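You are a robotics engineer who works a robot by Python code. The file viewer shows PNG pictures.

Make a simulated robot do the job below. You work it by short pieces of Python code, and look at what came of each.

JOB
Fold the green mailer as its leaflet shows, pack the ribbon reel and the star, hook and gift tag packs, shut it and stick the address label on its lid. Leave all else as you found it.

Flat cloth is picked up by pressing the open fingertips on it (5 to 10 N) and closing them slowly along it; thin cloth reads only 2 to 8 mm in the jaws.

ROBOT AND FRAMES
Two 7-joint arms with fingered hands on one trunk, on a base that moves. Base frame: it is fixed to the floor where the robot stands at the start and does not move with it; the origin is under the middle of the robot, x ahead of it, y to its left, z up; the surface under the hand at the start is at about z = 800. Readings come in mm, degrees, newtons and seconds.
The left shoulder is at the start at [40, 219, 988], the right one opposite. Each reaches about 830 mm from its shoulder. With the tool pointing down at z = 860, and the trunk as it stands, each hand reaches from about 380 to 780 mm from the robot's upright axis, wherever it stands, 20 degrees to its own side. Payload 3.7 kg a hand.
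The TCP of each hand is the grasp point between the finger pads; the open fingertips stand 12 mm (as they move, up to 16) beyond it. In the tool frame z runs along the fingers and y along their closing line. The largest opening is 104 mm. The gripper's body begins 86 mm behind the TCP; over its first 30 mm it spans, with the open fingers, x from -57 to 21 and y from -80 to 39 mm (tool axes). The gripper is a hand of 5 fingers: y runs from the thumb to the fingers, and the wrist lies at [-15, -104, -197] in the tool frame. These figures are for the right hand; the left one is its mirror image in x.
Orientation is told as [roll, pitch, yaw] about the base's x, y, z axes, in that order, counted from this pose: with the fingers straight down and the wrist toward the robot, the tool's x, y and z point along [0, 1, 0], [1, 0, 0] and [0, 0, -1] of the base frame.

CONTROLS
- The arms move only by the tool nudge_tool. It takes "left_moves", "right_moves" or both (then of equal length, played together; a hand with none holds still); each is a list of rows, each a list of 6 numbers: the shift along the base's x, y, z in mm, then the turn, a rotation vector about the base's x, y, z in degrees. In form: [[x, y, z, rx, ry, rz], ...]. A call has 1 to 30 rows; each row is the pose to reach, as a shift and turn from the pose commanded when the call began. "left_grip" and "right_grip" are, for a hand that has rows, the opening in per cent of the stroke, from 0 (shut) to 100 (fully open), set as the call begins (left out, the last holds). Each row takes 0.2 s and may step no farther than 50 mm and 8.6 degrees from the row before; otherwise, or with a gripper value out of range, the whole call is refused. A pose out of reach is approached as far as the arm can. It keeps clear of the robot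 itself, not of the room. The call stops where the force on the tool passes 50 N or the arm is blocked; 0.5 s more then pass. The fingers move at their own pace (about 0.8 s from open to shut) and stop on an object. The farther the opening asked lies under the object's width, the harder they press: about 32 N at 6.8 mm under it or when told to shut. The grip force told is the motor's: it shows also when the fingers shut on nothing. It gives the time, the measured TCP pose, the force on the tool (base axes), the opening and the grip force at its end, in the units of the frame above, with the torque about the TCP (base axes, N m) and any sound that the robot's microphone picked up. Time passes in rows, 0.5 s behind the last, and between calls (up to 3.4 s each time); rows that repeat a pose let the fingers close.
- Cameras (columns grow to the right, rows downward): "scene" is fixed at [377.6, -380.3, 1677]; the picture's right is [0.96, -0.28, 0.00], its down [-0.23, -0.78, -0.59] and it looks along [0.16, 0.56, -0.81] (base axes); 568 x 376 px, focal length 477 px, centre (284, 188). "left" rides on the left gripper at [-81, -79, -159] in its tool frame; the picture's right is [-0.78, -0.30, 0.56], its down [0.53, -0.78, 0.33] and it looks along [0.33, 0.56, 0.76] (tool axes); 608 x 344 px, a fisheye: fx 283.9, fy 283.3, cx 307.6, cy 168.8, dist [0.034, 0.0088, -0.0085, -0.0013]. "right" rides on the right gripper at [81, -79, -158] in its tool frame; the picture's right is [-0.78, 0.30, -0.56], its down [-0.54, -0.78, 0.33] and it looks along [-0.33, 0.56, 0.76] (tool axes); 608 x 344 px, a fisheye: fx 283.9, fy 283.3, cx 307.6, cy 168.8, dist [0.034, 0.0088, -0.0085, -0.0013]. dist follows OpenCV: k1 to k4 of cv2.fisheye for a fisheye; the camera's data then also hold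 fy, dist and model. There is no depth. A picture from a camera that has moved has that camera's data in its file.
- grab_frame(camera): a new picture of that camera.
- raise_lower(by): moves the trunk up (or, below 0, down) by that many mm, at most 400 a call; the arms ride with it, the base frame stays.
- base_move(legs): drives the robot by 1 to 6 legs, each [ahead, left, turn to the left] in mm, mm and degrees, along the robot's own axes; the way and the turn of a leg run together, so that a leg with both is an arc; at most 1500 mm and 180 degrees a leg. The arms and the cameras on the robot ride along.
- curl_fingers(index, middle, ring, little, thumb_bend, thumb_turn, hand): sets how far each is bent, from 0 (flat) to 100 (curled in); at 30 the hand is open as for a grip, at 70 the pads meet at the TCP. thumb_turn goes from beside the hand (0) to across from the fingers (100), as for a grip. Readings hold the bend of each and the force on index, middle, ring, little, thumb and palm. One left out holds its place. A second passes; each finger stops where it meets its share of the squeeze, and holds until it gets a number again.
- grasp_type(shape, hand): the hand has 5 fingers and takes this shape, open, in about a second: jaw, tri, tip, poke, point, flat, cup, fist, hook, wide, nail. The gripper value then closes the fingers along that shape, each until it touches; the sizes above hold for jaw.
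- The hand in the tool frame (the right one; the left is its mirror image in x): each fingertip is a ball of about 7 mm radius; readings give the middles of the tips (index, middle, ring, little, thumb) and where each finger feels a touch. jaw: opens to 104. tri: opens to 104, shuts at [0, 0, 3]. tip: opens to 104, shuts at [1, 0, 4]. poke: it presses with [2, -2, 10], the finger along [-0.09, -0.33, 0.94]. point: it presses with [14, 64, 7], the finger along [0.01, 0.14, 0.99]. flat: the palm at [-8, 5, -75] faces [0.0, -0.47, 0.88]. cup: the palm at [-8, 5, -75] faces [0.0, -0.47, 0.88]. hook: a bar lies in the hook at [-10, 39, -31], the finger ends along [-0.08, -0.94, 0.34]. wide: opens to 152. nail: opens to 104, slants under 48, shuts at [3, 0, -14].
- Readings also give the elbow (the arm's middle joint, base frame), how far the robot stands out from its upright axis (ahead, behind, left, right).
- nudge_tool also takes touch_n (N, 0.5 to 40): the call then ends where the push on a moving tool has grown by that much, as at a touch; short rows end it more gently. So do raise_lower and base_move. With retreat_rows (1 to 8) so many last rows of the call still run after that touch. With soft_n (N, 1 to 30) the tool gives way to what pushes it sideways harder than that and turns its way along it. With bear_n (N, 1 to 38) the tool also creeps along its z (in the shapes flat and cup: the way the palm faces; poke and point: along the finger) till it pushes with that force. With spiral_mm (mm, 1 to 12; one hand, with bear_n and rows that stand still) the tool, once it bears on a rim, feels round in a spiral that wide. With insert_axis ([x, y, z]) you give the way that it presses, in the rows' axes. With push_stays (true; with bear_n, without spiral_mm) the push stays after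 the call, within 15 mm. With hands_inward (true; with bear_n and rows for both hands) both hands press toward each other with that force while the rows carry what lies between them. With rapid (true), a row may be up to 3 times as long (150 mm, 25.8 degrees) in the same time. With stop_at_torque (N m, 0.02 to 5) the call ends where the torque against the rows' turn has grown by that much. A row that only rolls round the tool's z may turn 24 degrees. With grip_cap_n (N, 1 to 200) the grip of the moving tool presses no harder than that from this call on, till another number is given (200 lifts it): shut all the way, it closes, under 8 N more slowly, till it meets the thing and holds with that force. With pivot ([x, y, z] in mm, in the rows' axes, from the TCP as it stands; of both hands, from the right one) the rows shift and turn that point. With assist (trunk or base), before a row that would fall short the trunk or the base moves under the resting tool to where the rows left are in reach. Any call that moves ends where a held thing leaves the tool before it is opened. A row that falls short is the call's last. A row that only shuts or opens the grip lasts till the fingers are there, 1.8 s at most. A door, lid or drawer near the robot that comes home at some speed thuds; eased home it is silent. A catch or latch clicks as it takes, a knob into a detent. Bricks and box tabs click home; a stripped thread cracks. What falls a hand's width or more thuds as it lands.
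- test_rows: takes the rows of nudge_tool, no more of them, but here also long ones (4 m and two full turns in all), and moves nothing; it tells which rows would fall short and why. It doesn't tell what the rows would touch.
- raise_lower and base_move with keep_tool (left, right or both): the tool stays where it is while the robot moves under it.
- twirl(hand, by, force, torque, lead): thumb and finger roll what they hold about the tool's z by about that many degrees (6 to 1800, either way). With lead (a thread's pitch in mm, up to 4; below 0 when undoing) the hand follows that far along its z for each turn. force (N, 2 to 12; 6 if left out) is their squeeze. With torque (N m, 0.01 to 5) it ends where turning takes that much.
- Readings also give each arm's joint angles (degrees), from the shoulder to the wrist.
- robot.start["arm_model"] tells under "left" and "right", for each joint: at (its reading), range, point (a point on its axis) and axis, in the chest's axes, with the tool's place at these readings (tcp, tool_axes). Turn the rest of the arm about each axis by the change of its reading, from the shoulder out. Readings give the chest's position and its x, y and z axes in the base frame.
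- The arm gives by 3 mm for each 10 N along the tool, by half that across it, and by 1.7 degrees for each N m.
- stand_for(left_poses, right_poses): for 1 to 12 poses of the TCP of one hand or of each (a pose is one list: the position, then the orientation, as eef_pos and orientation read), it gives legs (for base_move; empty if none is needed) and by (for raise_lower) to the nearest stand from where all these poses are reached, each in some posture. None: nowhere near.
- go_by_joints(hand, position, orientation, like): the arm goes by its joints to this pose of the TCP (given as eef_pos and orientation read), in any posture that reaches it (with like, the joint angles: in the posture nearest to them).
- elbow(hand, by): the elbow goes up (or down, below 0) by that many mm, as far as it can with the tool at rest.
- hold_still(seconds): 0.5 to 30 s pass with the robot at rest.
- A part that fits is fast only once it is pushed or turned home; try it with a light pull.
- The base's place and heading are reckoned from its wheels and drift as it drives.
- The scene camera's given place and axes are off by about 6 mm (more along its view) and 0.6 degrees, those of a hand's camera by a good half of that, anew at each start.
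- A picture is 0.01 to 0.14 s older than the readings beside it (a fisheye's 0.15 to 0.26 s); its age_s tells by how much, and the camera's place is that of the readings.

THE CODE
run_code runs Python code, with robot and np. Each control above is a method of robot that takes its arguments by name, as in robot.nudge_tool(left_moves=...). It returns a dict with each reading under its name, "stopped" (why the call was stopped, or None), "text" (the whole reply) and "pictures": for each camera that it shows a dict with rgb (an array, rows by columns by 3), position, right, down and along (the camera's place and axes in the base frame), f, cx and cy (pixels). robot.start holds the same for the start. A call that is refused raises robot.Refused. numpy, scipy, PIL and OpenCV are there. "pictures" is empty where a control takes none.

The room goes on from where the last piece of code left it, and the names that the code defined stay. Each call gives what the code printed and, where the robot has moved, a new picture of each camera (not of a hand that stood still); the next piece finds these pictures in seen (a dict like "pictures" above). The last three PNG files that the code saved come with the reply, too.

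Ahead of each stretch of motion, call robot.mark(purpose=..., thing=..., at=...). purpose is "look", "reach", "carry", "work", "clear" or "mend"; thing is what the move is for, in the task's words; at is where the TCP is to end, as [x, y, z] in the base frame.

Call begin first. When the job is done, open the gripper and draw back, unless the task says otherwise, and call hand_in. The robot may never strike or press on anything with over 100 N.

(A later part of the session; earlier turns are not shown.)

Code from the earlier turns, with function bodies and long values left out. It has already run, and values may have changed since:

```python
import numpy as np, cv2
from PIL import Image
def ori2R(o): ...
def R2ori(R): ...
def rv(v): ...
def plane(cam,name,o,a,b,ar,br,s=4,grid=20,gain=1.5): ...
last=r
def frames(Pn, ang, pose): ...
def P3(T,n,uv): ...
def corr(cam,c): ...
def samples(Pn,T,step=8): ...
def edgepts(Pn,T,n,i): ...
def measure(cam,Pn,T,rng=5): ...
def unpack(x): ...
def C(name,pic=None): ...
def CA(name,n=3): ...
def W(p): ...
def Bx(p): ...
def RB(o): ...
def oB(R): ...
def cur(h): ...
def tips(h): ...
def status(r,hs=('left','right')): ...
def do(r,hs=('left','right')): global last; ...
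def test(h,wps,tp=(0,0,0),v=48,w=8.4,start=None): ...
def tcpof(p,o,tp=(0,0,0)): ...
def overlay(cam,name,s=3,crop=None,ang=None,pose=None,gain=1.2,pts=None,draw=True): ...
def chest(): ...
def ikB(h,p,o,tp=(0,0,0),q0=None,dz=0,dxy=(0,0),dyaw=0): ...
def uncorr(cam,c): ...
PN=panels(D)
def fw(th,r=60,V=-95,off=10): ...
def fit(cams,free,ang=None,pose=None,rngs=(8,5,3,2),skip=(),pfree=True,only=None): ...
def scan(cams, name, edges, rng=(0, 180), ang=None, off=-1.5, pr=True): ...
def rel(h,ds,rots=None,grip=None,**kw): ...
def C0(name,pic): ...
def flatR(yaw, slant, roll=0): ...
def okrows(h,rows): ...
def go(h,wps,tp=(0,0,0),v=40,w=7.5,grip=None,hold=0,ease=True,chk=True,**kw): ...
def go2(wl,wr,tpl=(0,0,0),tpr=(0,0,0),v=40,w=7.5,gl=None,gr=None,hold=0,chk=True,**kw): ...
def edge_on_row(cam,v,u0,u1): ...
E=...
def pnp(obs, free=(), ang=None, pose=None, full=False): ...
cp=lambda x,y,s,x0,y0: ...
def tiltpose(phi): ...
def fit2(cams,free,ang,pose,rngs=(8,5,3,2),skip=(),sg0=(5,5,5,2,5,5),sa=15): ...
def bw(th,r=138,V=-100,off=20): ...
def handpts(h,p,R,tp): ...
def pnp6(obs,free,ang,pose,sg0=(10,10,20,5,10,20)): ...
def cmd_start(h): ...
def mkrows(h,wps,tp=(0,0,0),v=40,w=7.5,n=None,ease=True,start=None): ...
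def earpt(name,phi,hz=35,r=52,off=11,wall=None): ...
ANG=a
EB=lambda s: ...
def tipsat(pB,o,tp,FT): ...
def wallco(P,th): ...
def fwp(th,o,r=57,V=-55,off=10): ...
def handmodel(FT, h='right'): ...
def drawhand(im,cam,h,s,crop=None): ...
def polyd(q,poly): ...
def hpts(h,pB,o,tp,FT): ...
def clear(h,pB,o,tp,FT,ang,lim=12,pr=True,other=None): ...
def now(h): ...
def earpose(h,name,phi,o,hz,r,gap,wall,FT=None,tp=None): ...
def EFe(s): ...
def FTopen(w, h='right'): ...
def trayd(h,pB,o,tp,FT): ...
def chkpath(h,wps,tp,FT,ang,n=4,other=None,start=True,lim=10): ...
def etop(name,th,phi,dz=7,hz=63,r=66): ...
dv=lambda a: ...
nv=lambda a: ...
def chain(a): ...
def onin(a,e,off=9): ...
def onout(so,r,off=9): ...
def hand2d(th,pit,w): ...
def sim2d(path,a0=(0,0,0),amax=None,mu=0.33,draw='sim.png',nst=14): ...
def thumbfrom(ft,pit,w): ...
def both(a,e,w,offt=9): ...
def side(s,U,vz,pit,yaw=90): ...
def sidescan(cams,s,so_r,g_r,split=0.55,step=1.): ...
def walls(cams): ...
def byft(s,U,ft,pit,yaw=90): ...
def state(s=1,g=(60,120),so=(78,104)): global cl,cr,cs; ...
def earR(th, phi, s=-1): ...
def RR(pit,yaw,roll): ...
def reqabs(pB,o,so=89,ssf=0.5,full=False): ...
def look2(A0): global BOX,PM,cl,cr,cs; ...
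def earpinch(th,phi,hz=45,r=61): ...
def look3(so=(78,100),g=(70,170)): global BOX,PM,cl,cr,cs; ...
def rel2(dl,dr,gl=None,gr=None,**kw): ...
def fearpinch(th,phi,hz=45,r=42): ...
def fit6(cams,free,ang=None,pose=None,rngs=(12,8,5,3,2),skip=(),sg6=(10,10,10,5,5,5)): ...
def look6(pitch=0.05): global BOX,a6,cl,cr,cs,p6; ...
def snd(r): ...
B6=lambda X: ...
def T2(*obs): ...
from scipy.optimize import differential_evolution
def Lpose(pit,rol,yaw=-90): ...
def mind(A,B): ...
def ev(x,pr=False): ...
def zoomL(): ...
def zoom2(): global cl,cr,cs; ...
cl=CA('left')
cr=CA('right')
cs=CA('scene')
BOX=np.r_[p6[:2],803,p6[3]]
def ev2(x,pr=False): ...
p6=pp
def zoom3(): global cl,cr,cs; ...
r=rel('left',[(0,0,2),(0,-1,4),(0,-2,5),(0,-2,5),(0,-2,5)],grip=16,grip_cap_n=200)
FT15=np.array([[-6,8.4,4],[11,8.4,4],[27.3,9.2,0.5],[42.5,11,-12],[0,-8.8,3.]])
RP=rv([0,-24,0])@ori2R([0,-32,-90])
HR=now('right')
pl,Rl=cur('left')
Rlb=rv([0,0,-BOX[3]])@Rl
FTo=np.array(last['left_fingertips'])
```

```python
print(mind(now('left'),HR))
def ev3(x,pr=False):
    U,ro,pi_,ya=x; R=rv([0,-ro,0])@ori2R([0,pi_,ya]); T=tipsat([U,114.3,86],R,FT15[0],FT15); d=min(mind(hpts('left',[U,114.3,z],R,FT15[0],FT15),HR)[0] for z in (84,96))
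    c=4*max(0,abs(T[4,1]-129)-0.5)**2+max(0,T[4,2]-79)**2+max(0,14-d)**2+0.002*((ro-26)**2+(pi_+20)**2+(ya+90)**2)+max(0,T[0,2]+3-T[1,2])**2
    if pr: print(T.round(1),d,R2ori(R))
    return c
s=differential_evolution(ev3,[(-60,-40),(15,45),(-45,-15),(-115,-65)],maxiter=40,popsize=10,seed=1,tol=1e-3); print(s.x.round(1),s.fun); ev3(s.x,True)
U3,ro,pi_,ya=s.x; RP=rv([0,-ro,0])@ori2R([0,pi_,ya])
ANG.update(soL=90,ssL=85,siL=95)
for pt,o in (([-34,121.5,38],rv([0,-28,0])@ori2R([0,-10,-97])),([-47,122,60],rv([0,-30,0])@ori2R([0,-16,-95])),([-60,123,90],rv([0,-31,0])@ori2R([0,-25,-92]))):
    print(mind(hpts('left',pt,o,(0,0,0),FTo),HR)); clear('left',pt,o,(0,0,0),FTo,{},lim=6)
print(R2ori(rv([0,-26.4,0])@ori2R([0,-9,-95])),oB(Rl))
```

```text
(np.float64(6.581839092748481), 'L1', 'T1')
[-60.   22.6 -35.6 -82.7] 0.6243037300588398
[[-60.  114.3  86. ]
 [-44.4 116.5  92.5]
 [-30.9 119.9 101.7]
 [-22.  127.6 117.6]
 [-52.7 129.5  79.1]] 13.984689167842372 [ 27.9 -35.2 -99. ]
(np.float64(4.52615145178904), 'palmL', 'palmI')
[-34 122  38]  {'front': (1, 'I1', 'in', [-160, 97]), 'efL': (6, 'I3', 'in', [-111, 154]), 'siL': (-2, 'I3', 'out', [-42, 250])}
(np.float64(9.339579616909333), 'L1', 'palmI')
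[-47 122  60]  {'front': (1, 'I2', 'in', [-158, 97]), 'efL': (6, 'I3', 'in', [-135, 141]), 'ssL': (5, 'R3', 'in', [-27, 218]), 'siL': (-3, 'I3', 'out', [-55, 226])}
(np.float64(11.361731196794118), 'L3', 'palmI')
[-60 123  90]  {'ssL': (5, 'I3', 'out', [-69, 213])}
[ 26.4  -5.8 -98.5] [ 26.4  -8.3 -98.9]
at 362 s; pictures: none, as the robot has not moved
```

```python
o0=oB(Rl)
robot.mark(purpose='reach',thing='top strip of the left side wall',at=tcpof([-60,114.3,92],RP,FT15[0]))
go('left',[([-32,119.5,38],o0),([-44,119.5,64],o0),([-55,120,92],rv([0,-25,0])@ori2R([0,-15,-92]))],v=25)
r=go('left',[([-60,114.3,92],RP)],tp=FT15[0],grip=1.5,w=7,hold=1); snd(r); status(last,('right',)); print(tips('left').round(1),last['left_fingertips']); print(tips('right').round(1))
cl=CA('left'); cr=CA('right',8); cs=CA('scene')
overlay(cl,'l.png',s=4,gain=2.6,crop=(200,80,480,300),pose=p6,pts=W(tips('left')))
overlay(cr,'r.png',s=3,gain=2.6,crop=(100,60,460,340),pose=p6,pts=W(tips('left')))
Rm,tm=frames(PN,{},p6)['base']
Image.fromarray(plane(cr,None,tm+Rm[:,1]*113.3,Rm[:,0],-Rm[:,2],(10,80),(-20,15),s=16,grid=5,gain=4.5)).save('s.png')
```

```text
t 363.0 stopped: None | chest z 1199.9 base [-106.8, 198.4, 21.8]
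  left tcpB [-55.5 120.6  93.6] oB [ 25.4 -12.6 -98.3] FB [ 0.7  0.7 -1.3] w 25.3 ff [0.0, 0.0, 0.0, 0.0, 0.0, 0.1] q [ 43  50 -63 118  70 -38 -43] elb [-239.  531.  244.]
  >> left_touch [None, None, None, [52.1, 30.3, -24.2], None]
  >> right_touch [[6.8, 8.4, 4.6], [-11.3, 13.1, 10.2], None, None, [-1.0, 3.9, 5.0]]
  >> left joints allow a turn about the tool's z of [240.0, -110.0]
t 364.6 stopped: None | chest z 1199.9 base [-106.8, 198.4, 21.8]
  left tcpB [-55.  122.9  91. ] oB [ 27.9 -35.5 -98.9] FB [-0.8  0.3  1.1] w 0.0 ff [0.1, 0.1, 0.0, 0.1, 0.0, 0.0] q [ 23  51 -48 110 117 -27 -94] elb [-298.  542.  208.]
  >> right_touch [[7.1, 8.8, 4.9], [-12.3, 12.5, 9.9], None, None, [-2.2, 3.7, 5.1]]
  >> left joints allow a turn about the tool's z of [250.0, -170.0]
SOUND: [] []
t 364.6 stopped: None | chest z 1199.9 base [-106.8, 198.4, 21.8]
  right tcpB [ 33.8 110.   75.5] oB [-22.1 -39.4  72.9] FB [-4.6 -1.  26.5] w 6.6 ff [20.3, 17.1, 0.0, 0.1, 20.0, 0.1] q [ 49  31 -79  92  74  -2 -37] elb [-259. -289.  214.]
  >> right_touch [[7.1, 8.8, 4.9], [-12.3, 12.5, 9.9], None, None, [-2.2, 3.7, 5.1]]
  >> left joints allow a turn about the tool's z of [250.0, -170.0]
[[-58.9 117.2  87.5]
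 [-44.3 121.6  93.6]
 [-29.2 122.7 103.4]
 [-21.4 131.1 119.9]
 [-53.9 125.4  85.1]] [[-5.7, 3.1, 4.3], [10.6, 1.2, 2.9], [28.3, 4.1, 1.1], [42.8, 5.9, -12.7], [-1.0, -5.6, 3.2]]
[[ 33.2 123.6  78.5]
 [ 48.5 118.7  84.7]
 [ 56.1  99.6  86.4]
 [ 63.   88.8 100.8]
 [ 37.  110.2  82.5]]
at 365 s; pictures: scene, left, l.png, r.png, s.png
```

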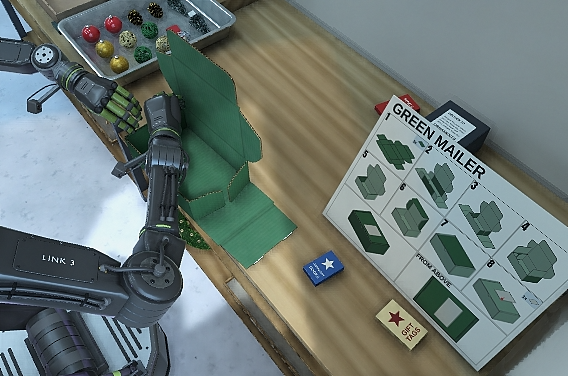

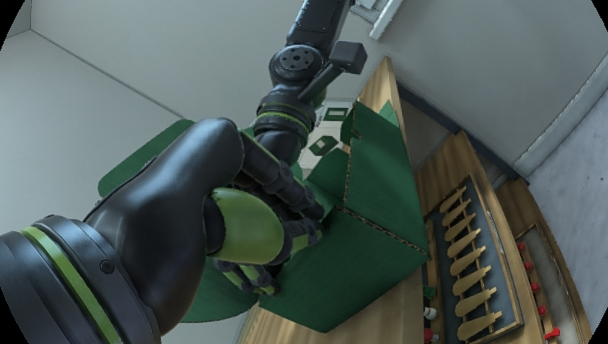

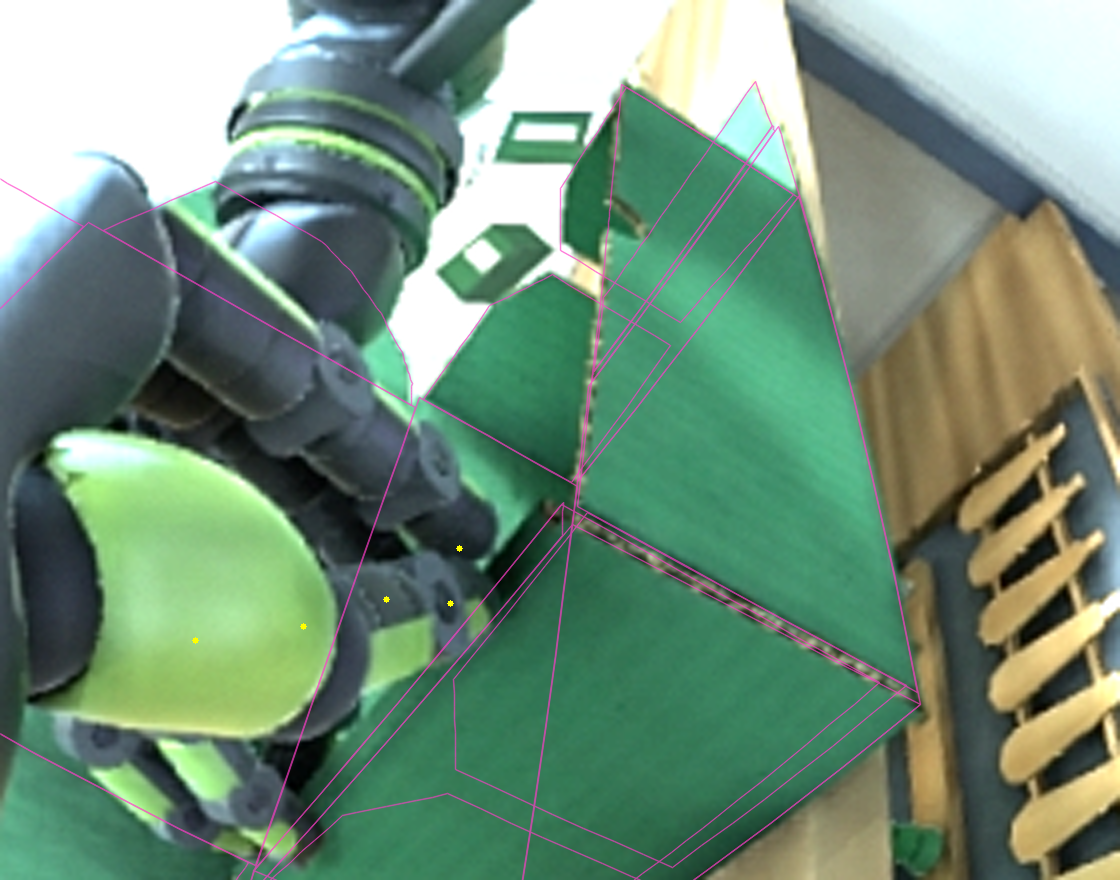

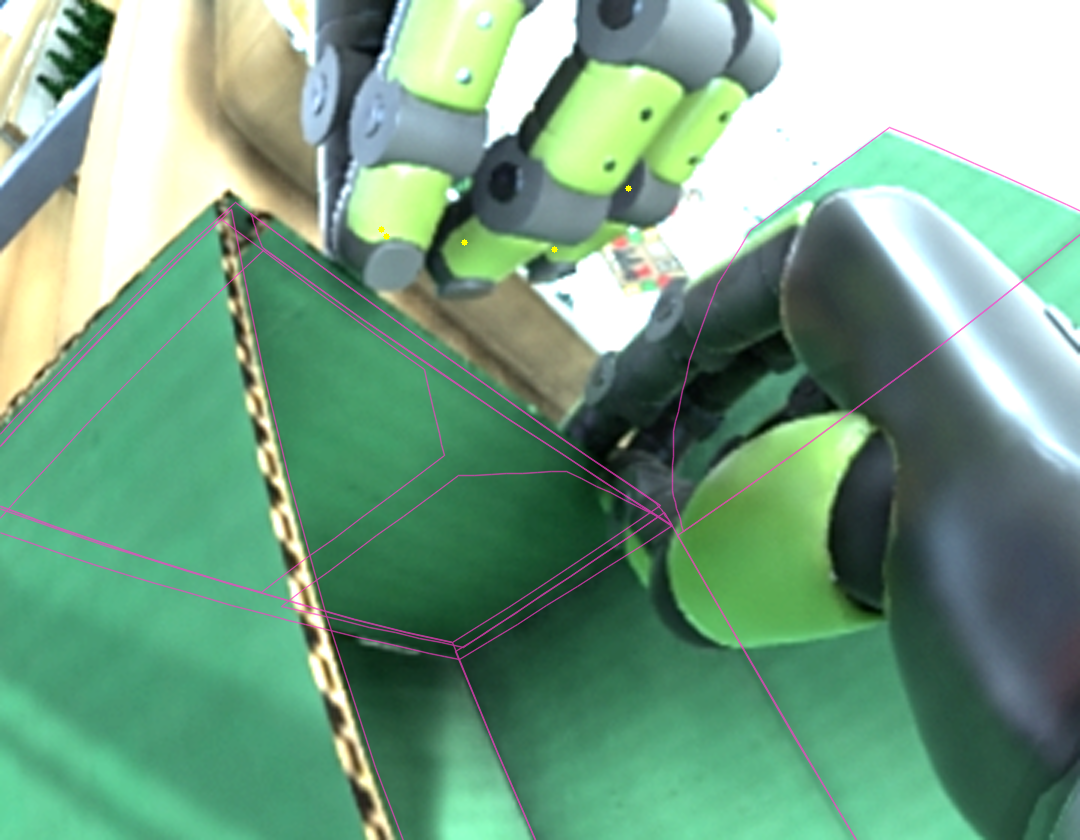

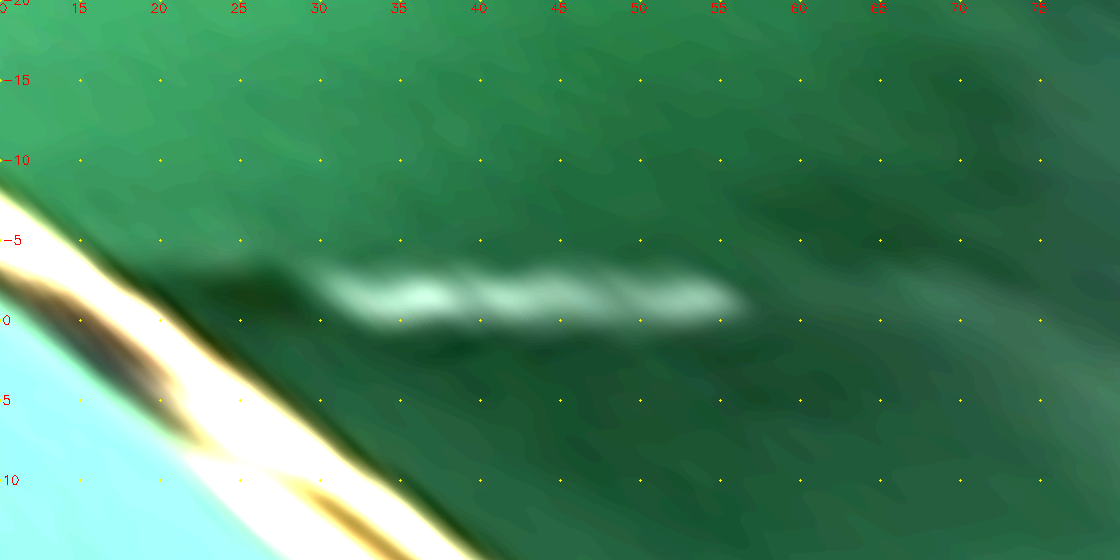

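```python
import inspect
status(last)
print(tips('right').round(1)); print(tips('left').round(1))
cl=CA('left'); cr=CA('right'); cs=CA('scene')
overlay(cr,'r.png',s=2,gain=1.8,pose=p6,pts=W(tips('right')))
overlay(cl,'l.png',s=2,gain=1.8,pose=p6,pts=W(tips('left')))
overlay(cs,'s.png',s=2,gain=1.6,pose=p6,pts=W(tips('right')))
```

```text
t 364.6 stopped: None | chest z 1199.9 base [-106.8, 198.4, 21.8]
  left tcpB [-55.  122.9  91. ] oB [ 27.9 -35.5 -98.9] FB [-0.8  0.3  1.1] w 0.0 ff [0.1, 0.1, 0.0, 0.1, 0.0, 0.0] q [ 23  51 -48 110 117 -27 -94] elb [-298.  542.  208.]
  right tcpB [ 33.8 110.   75.5] oB [-22.1 -39.4  72.9] FB [-4.6 -1.  26.5] w 6.6 ff [20.3, 17.1, 0.0, 0.1, 20.0, 0.1] q [ 49  31 -79  92  74  -2 -37] elb [-259. -289.  214.]
  >> right_touch [[7.1, 8.8, 4.9], [-12.3, 12.5, 9.9], None, None, [-2.2, 3.7, 5.1]]
  >> left joints allow a turn about the tool's z of [250.0, -170.0]
[[ 33.2 123.6  78.5]
 [ 48.5 118.7  84.7]
 [ 56.1  99.6  86.4]
 [ 63.   88.8 100.8]
 [ 37.  110.2  82.5]]
[[-58.9 117.2  87.5]
 [-44.3 121.6  93.6]
 [-29.2 122.7 103.4]
 [-21.4 131.1 119.9]
 [-53.9 125.4  85.1]]
at 365 s; pictures: r.png, l.png, s.png
```

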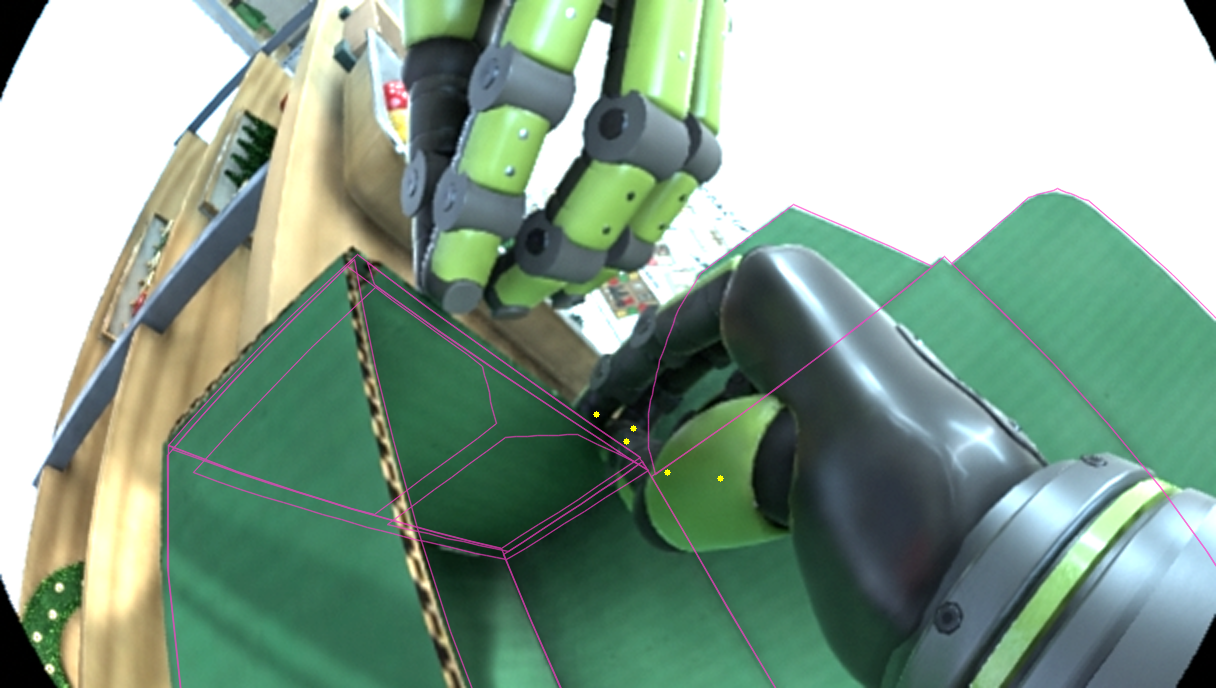

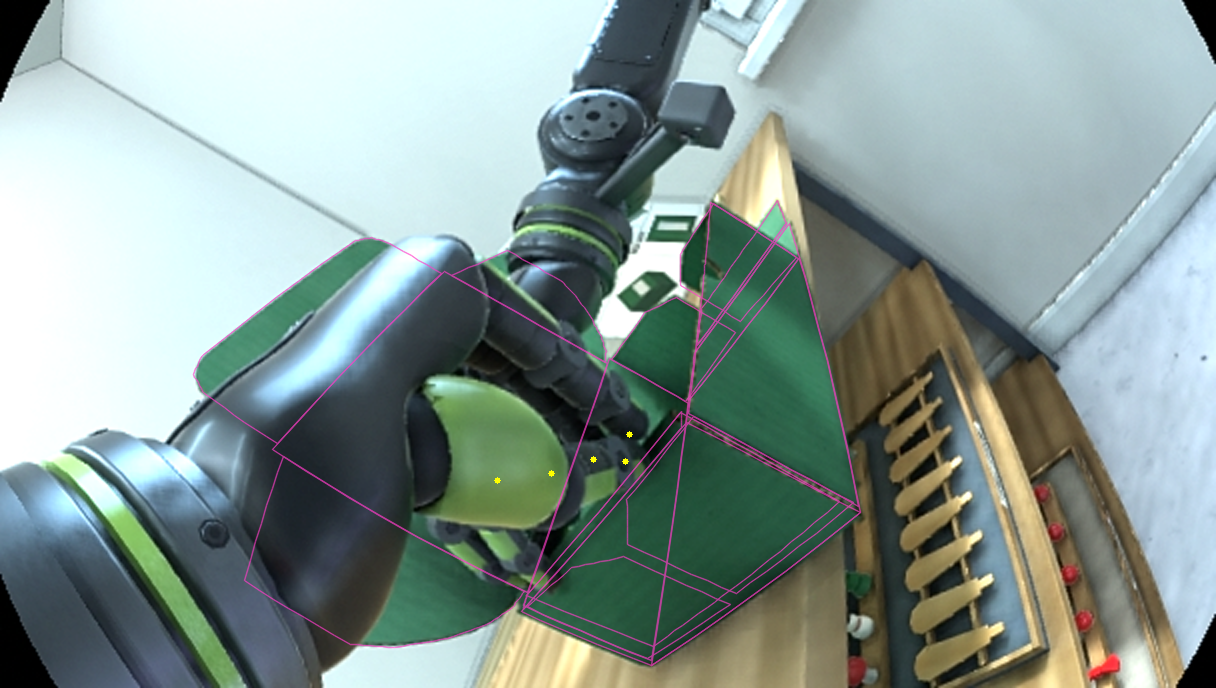

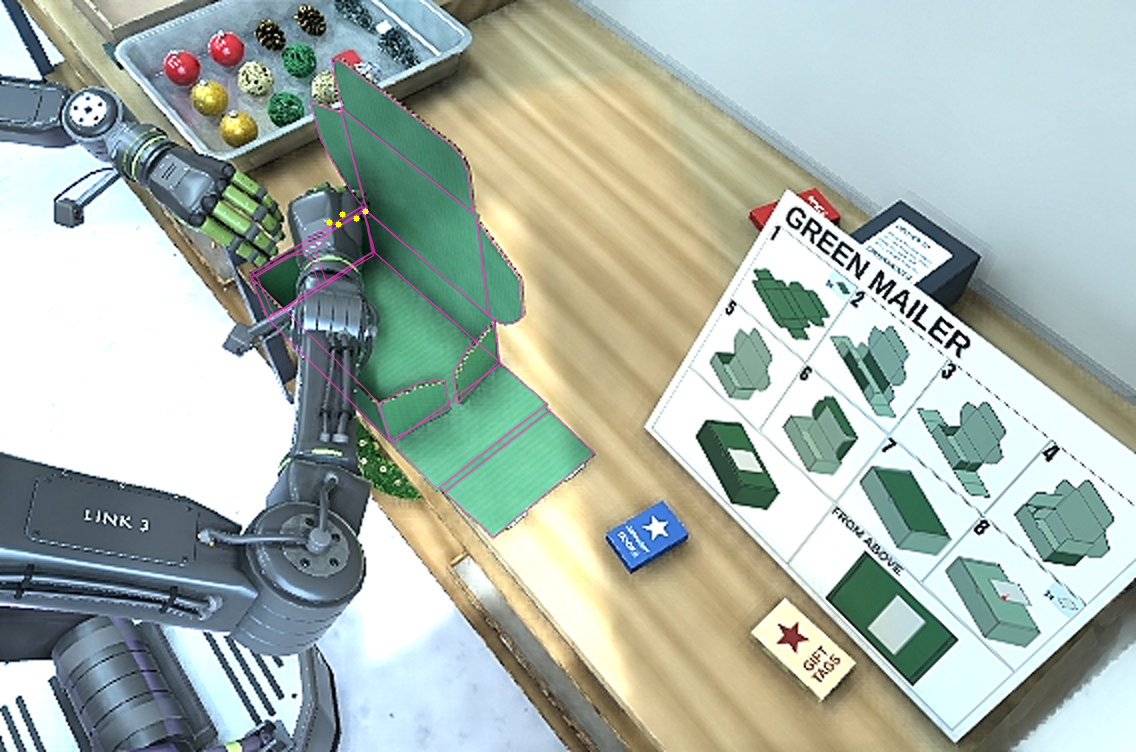

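```python
zoom3()
im=np.clip(cr['rgb'][230:320,180:300]*4.0,0,255).astype(np.uint8)
Image.fromarray(cv2.resize(im,None,fx=9,fy=9,interpolation=cv2.INTER_CUBIC)).save('s.png')
print(PN)
print(ANG)
```

```text
{'base': (None, None, None, [(-77.78210102115234, -120.80985766744041), (-77.78210102115234, 120.80985766744041), (77.78210102115234, 120.80985766744041), (77.78210102115234, -120.80985766744041)], 'cccc'), 'front': ('base', (-77.78210102115234, 0), (-1, 0), [(-77.78210102115234, -117.69130888241607), (-154.59105314171052, -117.69130888241607), (-154.59105314171052, -12), (-154.59105314171052, 12), (-154.59105314171052, 117.69130888241607), (-77.78210102115234, 117.69130888241607)], 'conocn'), 'back': ('base', (77.78210102115234, 0), (1, 0), [(77.78210102115234, -117.69130888241607), (154.81626954732275, -117.69130888241607), (154.81626954732275, 117.69130888241607), (77.78210102115234, 117.69130888241607)], 'cccn'), 'lid': ('back', (154.81626954732275, 0), (1, 0), [(154.81626954732275, -109.77109021853494), (306.7664333842038, -109.77109021853494), (306.7664333842038, 109.77109021853494), (154.81626954732275, 109.77109021853494)], 'cccn'), 'tuck': ('lid', (306.7664333842038, 0), (1, 0), [(306.7664333842038, -105.19325113315512), (357.99230555447025, -105.19325113315512), (371.99230555447025, -99.19325113315512), (377.99230555447025, -85.19325113315512), (377.99230555447025, 85.19325113315512), (371.99230555447025, 99.19325113315512), (357.99230555447025, 105.19325113315512), (306.7664333842038, 105.19325113315512)], 'onnonnon'), 'efL': ('front', (0, 117.69130888241607), (0, 1), [(-80.78210102115234, 117.69130888241607), (-80.78210102115234, 191.0350256184325), (-136.59105314171052, 191.0350256184325), (-150.59105314171052, 167.0350256184325), (-152.59105314171052,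 117.69130888241607)], 'nonnn'), 'ebL': ('back', (0, 117.69130888241607), (0, 1), [(80.78210102115234, 117.69130888241607), (80.78210102115234, 191.0350256184325), (136.81626954732275, 191.0350256184325), (150.81626954732275, 167.0350256184325), (152.81626954732275, 117.69130888241607)], 'nonnn'), 'wL': ('lid', (0, 109.77109021853494), (0, 1), [(156.81626954732275, 109.77109021853494), (159.81626954732275, 121.77109021853494), (168.81626954732275, 136.77109021853494), (183.81626954732275, 152.77109021853494), (203.81626954732275, 168.77109021853494), (221.81626954732275, 177.5946362066869), (276.7664333842038, 177.5946362066869), (299.7664333842038, 109.77109021853494)], 'nnnnnonn'), 'soL': ('base', (0, 120.80985766744041), (0, 1), [(-77.78210102115234, 120.80985766744041), (-77.78210102115234, 197.5), (77.78210102115234, 197.5), (77.78210102115234, 120.80985766744041)], 'ncnn'), 'ssL': ('soL', (0, 197.5), (0, 1), [(-74.78210102115234, 197.5), (-74.78210102115234, 206.0), (74.78210102115234, 206.0), (74.78210102115234, 197.5)], 'ncnn'), 'siL': ('ssL', (0, 206.0), (0, 1), [(-74.28210102115234, 206.0), (-71.78210102115234, 279.80587751085983), (-20, 279.80587751085983), (20, 279.80587751085983), (71.78210102115234, 279.80587751085983), (74.28210102115234, 206.0)], 'ononon'), 'efR': ('front', (0, -117.69130888241607), (0, -1), [(-80.78210102115234, -117.69130888241607), (-80.78210102115234, -191.0350256184325), (-136.59105314171052, -191.0350256184325), (-150.59105314171052, -167.0350256184325), (-152.59105314171052, -117.69130888241607)], 'nonnn'), 'ebR': ('back', (0, -117.69130888241607), (0, -1), [(80.78210102115234, -117.69130888241607), (80.78210102115234, -191.0350256184325), (136.81626954732275, -191.0350256184325), (150.81626954732275, -167.0350256184325), (152.81626954732275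, -117.69130888241607)], 'nonnn'), 'wR': ('lid', (0, -109.77109021853494), (0, -1), [(156.81626954732275, -109.77109021853494), (159.81626954732275, -121.77109021853494), (168.81626954732275, -136.77109021853494), (183.81626954732275, -152.77109021853494), (203.81626954732275, -168.77109021853494), (221.81626954732275, -177.5946362066869), (276.7664333842038, -177.5946362066869), (299.7664333842038, -109.77109021853494)], 'nnnnnonn'), 'soR': ('base', (0, -120.80985766744041), (0, -1), [(-77.78210102115234, -120.80985766744041), (-77.78210102115234, -197.5), (77.78210102115234, -197.5), (77.78210102115234, -120.80985766744041)], 'ncnn'), 'ssR': ('soR', (0, -197.5), (0, -1), [(-74.78210102115234, -197.5), (-74.78210102115234, -206.0), (74.78210102115234, -206.0), (74.78210102115234, -197.5)], 'ncnn'), 'siR': ('ssR', (0, -206.0), (0, -1), [(-74.28210102115234, -206.0), (-71.78210102115234, -279.80587751085983), (-20, -279.80587751085983), (20, -279.80587751085983), (71.78210102115234, -279.80587751085983), (74.28210102115234, -206.0)], 'ononon')}
{'front': 89.0, 'back': np.float64(91.2944138203626), 'wR': np.float64(5.93850542752475), 'lid': np.float64(-0.20371935950429956), 'ebR': 80, 'ebL': 90, 'efR': 80, 'wL': np.float64(-0.11023784248675754), 'efL': 90, 'soL': 90, 'ssL': 85, 'siL': 95}
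at 365 s; pictures: r.png, l.png, s.png
```

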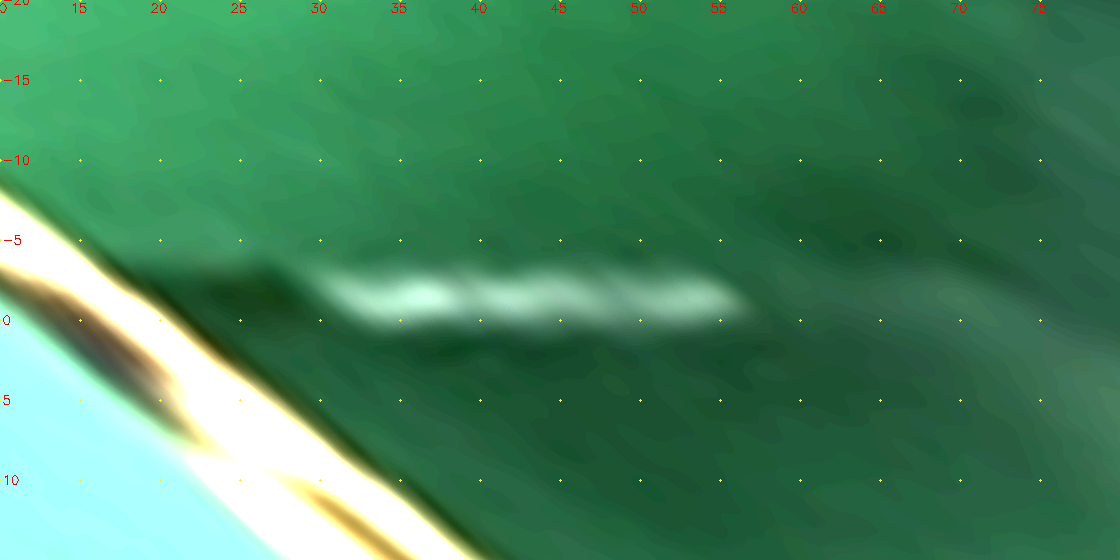

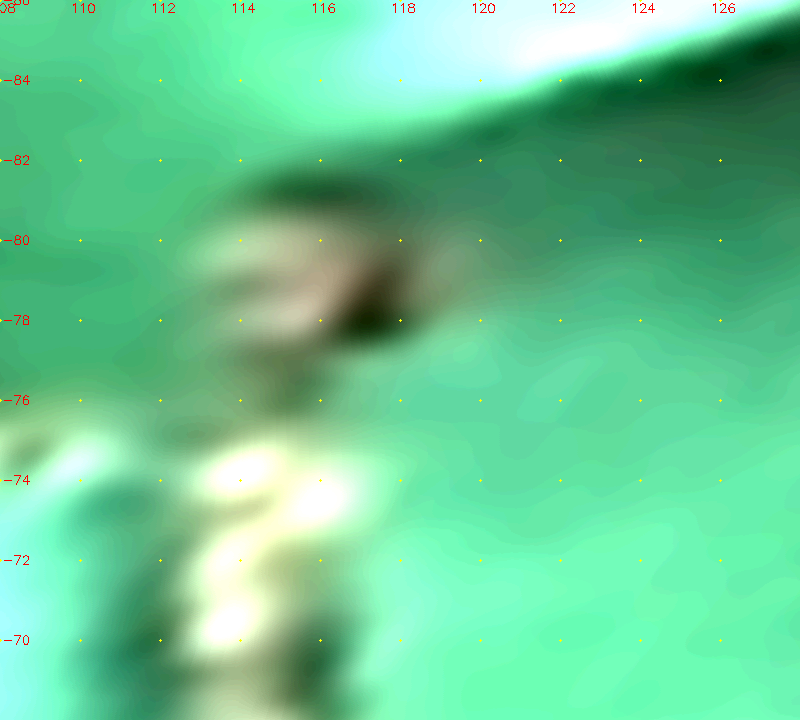

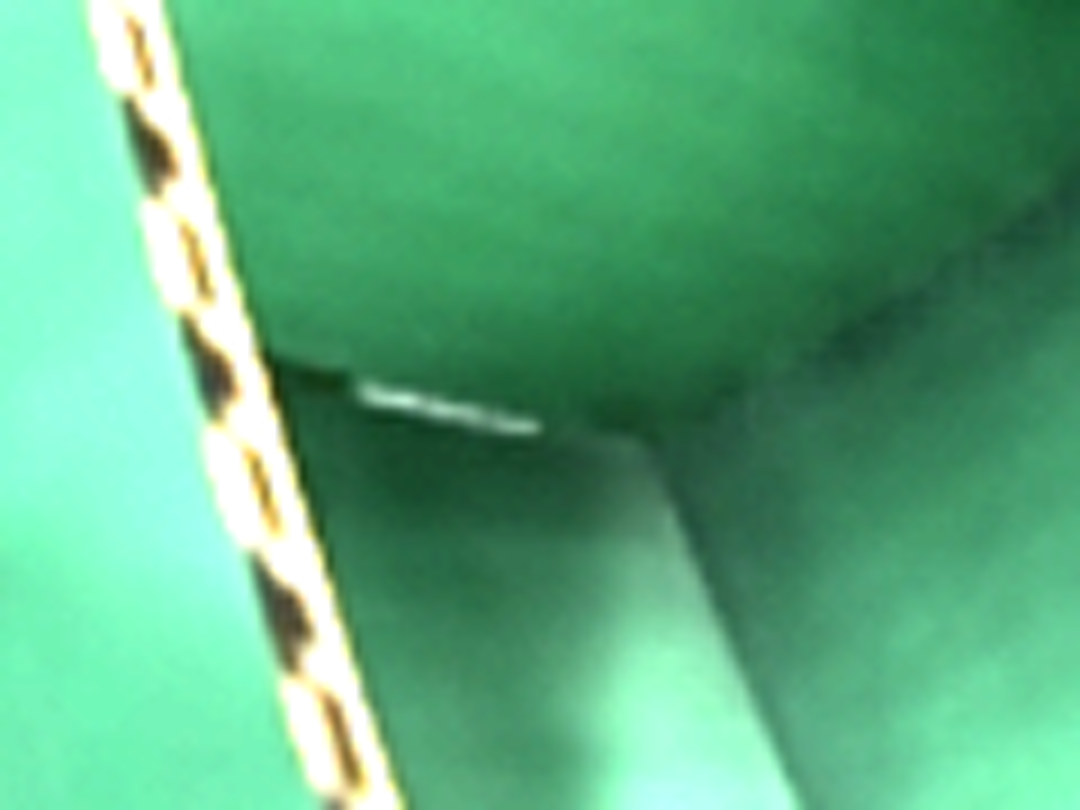

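```python
p,R=cur('left'); Rb=rv([0,0,BOX[3]])
print((Rb.T@R).round(2))
print(np.array(last['left_fingertips']))
print([k for k in last if k.startswith('left')])
print(last['left_finger bends'] if 'left_finger bends' in last else None)
print(FTopen(4.5,'left'))
```

```text
[[ 0.9 -0.1  0.4]
 [ 0.1 -0.8 -0.6]
 [ 0.4  0.6 -0.7]]
[[ -5.7   3.1   4.3]
 [ 10.6   1.2   2.9]
 [ 28.3   4.1   1.1]
 [ 42.8   5.9 -12.7]
 [ -1.   -5.6   3.2]]
['left_eef_pos', 'left_orientation', 'left_ft_force', 'left_ft_torque', 'left_gripper_width', 'left_gripper_force', 'left_shape', 'left_bend', 'left_finger forces', 'left_fingertips', 'left_joint angles', 'left_elbow', "left joints allow a turn about the tool's z of"]
None
[[ -6.    9.2   4.6]
 [ 11.    9.2   4.9]
 [ 27.5  10.2   0.9]
 [ 43.   12.3 -11.2]
 [ -0.  -10.2   3.8]]
at 365 s; pictures: none, as the robot has not moved
```

```python
robot.mark(purpose='work',thing="left inner wall's tabs of the green mailer",at=W([-55,125,84]).round().tolist())
r=rel('left',[(0,0.8,-0.5),(0,1.6,-1.5),(0,2.3,-3.5),(0,2.3,-6),(0,3,-8),(0,3.8,-10),(0,4.6,-12),(0,4.6,-12),(0,4.6,-12)],grip=3.6)
snd(r); status(last,('right',))
print(tips('left').round(1)); print(tips('right').round(1))
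zoom3()
overlay(cr,'s.png',s=2,gain=1.8,pose=p6,pts=W(tips('left')))
```

```text
t 367.5 stopped: None | chest z 1199.9 base [-106.8, 198.4, 21.8]
  left tcpB [-55.7 126.7  80.1] oB [ 28.  -35.6 -98.9] FB [-0.3 -1.3  5.4] w 5.4 ff [4.9, 0.0, 0.0, 0.0, 0.0, 0.0] q [ 21  50 -46 108 119 -28 -97] elb [-304.  541.  202.]
  >> left_mean force [0.48, -1.67, 3.99]
  >> left_touch [[-7.3, 8.1, 4.8], None, None, None, None]
  >> right_mean force [-3.09, -1.45, 26.43]
  >> right_touch [[7.0, 8.3, 5.3], [-12.1, 13.8, 9.9], None, None, [-2.2, 4.0, 5.1]]
  >> left joints allow a turn about the tool's z of [250.0, -180.0]
SOUND: [] []
t 367.5 stopped: None | chest z 1199.9 base [-106.8, 198.4, 21.8]
  right tcpB [ 35.2 112.1  75.3] oB [-22.1 -39.4  72.9] FB [-2.9  1.2 26. ] w 6.6 ff [20.6, 17.2, 0.1, 0.1, 18.4, 0.1] q [ 49  30 -79  91  74  -1 -37] elb [-259. -289.  214.]
  >> left_mean force [0.48, -1.67, 3.99]
  >> left_touch [[-7.3, 8.1, 4.8], None, None, None, None]
  >> right_mean force [-3.09, -1.45, 26.43]
  >> right_touch [[7.0, 8.3, 5.3], [-12.1, 13.8, 9.9], None, None, [-2.2, 4.0, 5.1]]
  >> left joints allow a turn about the tool's z of [250.0, -180.0]
[[-61.2 113.3  81.3]
 [-45.8 120.   87.1]
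 [-32.2 121.5  96.9]
 [-23.  130.3 111.8]
 [-53.7 132.8  72.1]]
[[ 34.6 125.7  78.3]
 [ 49.5 121.1  85.4]
 [ 57.5 101.7  86.2]
 [ 64.4  90.9 100.6]
 [ 38.4 112.3  82.3]]
at 367 s; pictures: scene, left, r.png, l.png, s.png
```

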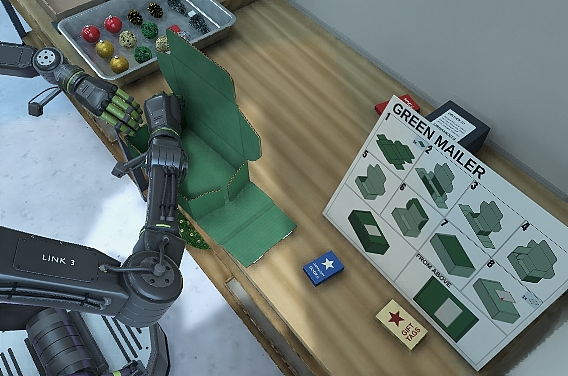

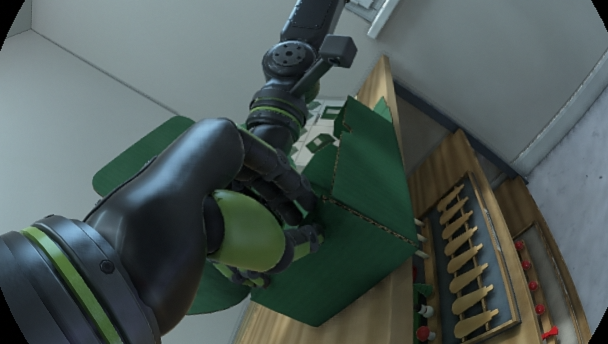

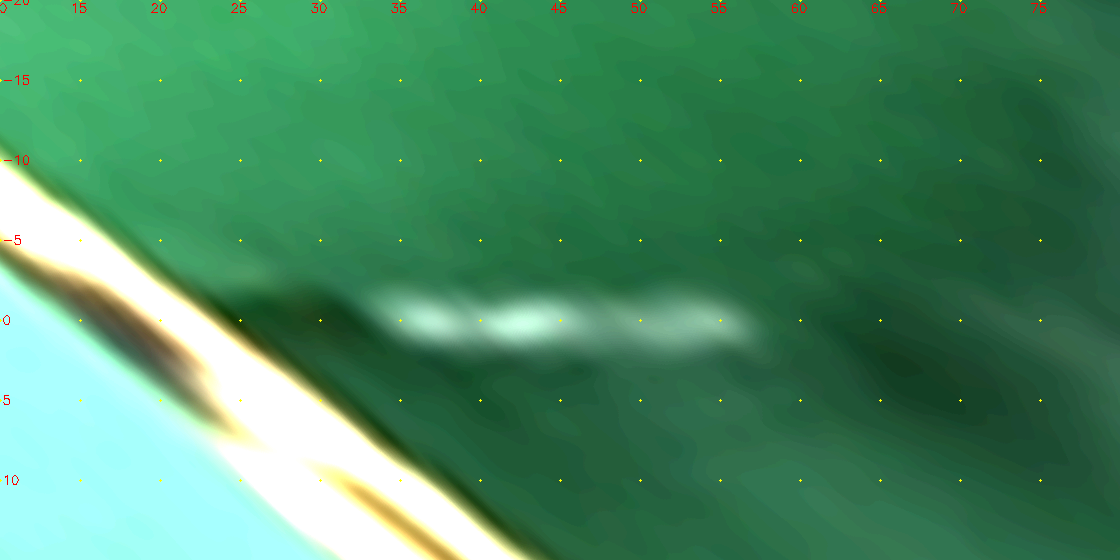

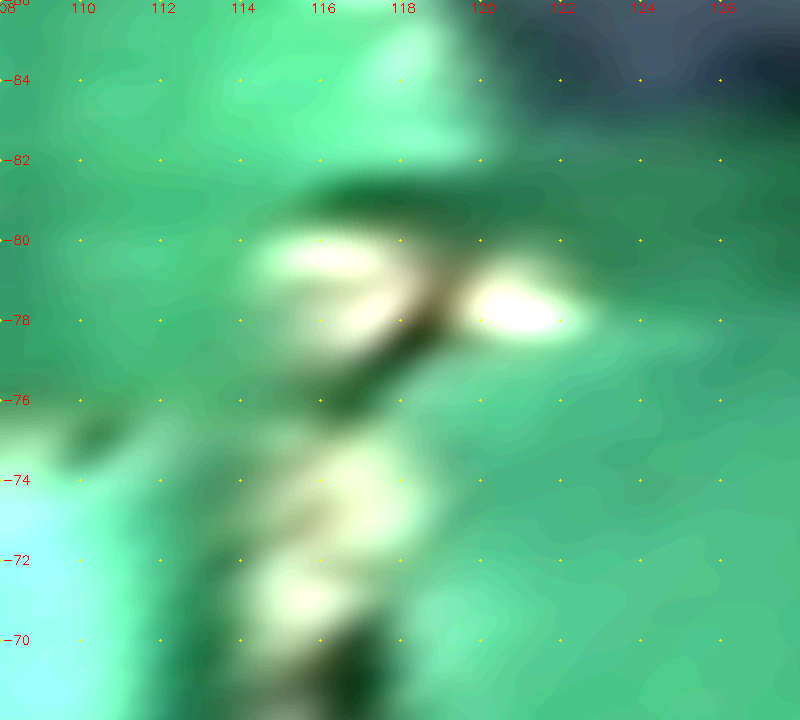

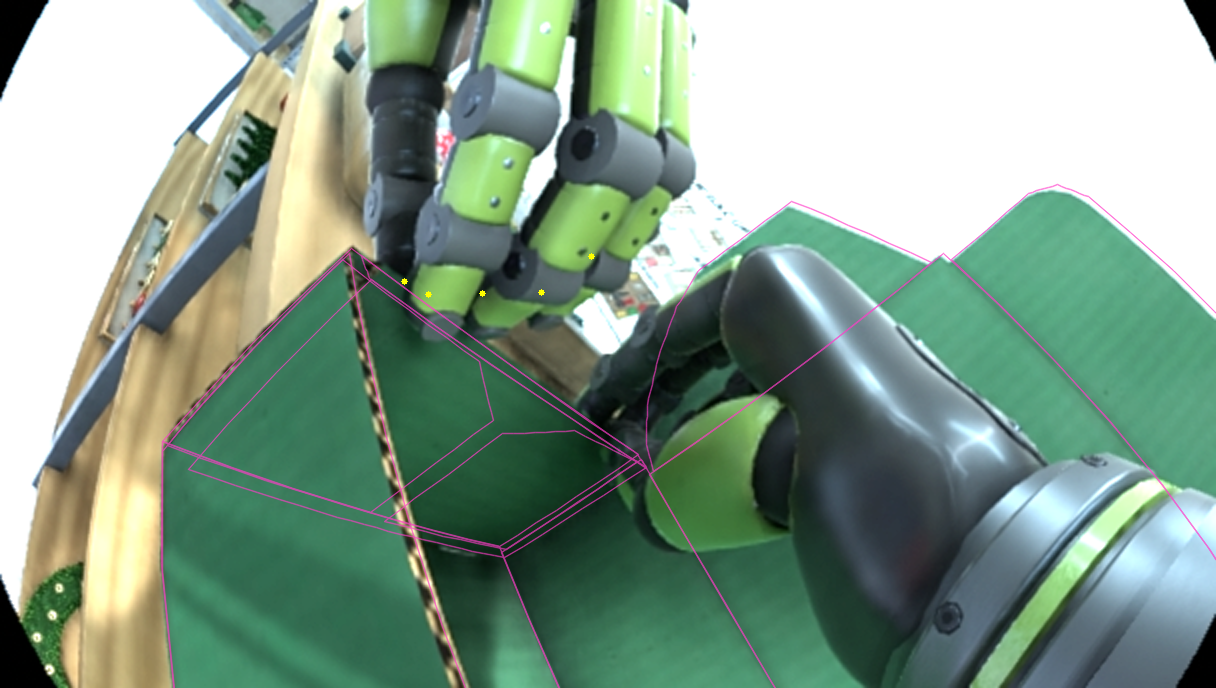

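```python
for h in ('left','right'):
    p,R=cur(h); T=last[h+'_touch'] if h+'_touch' in last else r[h+'_touch']
    print(h,np.array(last[h+'_fingertips']).tolist(),T,last[h+'_bend'])
    for t in T:
        if t is not None: print('   touch B',Bx(p+R@np.array(t)).round(1))
print(r['text'])
im=np.clip(cr['rgb'][100:200,170:300]*2.5,0,255).astype(np.uint8)
Image.fromarray(cv2.resize(im,None,fx=8,fy=8,interpolation=cv2.INTER_CUBIC)).save('s.png')
im=np.clip(cl['rgb'][170:290,260:400]*3.0,0,255).astype(np.uint8)
Image.fromarray(cv2.resize(im,None,fx=8,fy=8,interpolation=cv2.INTER_CUBIC)).save('l.png')
```

```text
left [[-6.4, 12.2, 4.8], [10.8, 8.3, 2.7], [27.2, 11.0, 0.0], [42.5, 11.5, -12.3], [-0.5, -9.8, 3.0]] [[-7.3, 8.1, 4.8], None, None, None, None] [65.0, 69.0, 68.0, 68.0, 68.0, 100.0]
   touch B [-61.5 116.5  78.6]
right [[6.4, 11.8, 3.7], [-10.1, 16.3, 4.5], [-26.6, 4.3, -0.6], [-41.8, 7.0, -12.1], [-4.6, 5.3, -3.2]] [[7.0, 8.3, 5.3], [-12.1, 13.8, 9.9], None, None, [-2.2, 4.0, 5.1]] [65.0, 63.0, 71.0, 71.0, 71.0, 100.0]
   touch B [ 34.2 124.1  74.7]
   touch B [ 53.5 120.7  80.5]
   touch B [ 40.6 116.3  74.8]
t: 367.5
left_eef_pos: [255.3, 419.0, 883.1]
left_orientation: [28.0, -35.6, -71.5]
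left_ft_force: [0.3, -1.3, 5.4]
left_mean force: [0.48, -1.67, 3.99]
left_ft_torque: [-0.05, 0.02, 0.04]
left_gripper_width: 5.4
left_gripper_force: 0.0
left_shape: wide
left_bend: [65.0, 69.0, 68.0, 68.0, 68.0, 100.0]
left_finger forces: [4.9, 0.0, 0.0, 0.0, 0.0, 0.0]
left_fingertips: [[-6.4, 12.2, 4.8], [10.8, 8.3, 2.7], [27.2, 11.0, 0.0], [42.5, 11.5, -12.3], [-0.5, -9.8, 3.0]]
left_touch: [[-7.3, 8.1, 4.8], -, -, -, -]
left_joint angles: [20.7, 49.9, -46.5, 108.4, 118.8, -28.4, -97.3]
left_elbow: [-155.9, 672.5, 1004.5]
right_eef_pos: [342.7, 447.8, 878.3]
right_orientation: [-22.1, -39.4, 100.3]
right_ft_force: [-3.1, -0.3, 26.0]
right_mean force: [-3.09, -1.45, 26.43]
right_ft_torque: [0.35, -0.12, 0.04]
right_gripper_width: 6.6
right_gripper_force: 31.7
right_shape: wide
right_bend: [65.0, 63.0, 71.0, 71.0, 71.0, 100.0]
right_finger forces: [20.6, 17.2, 0.1, 0.1, 18.4, 0.1]
right_fingertips: [[6.4, 11.8, 3.7], [-10.1, 16.3, 4.5], [-26.6, 4.3, -0.6], [-41.8, 7.0, -12.1], [-4.6, 5.3, -3.2]]
right_touch: [[7.0, 8.3, 5.3], [-12.1, 13.8, 9.9], -, -, [-2.2, 4.0, 5.1]]
right_joint angles: [48.9, 30.5, -78.9, 91.4, 74.2, -1.4, -36.6]
right_elbow: [266.4, -43.8, 1017.4]
left joints allow a turn about the tool's z of: [250.0, -180.0]
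trunk travel left (down, up): [-438.0, 34.0]
robot x, y, heading: [-106.8, 198.4, 21.8]
stands out: [550.0, 319.0, 531.0, 434.0]
chest position: [-108.4, 200.0, 1199.9]
chest axes: [[0.9289, 0.3703, 0.002], [-0.3703, 0.9289, 0.0001], [-0.0018, -0.0008, 1.0]]
at 367 s; pictures: s.png, l.png
```

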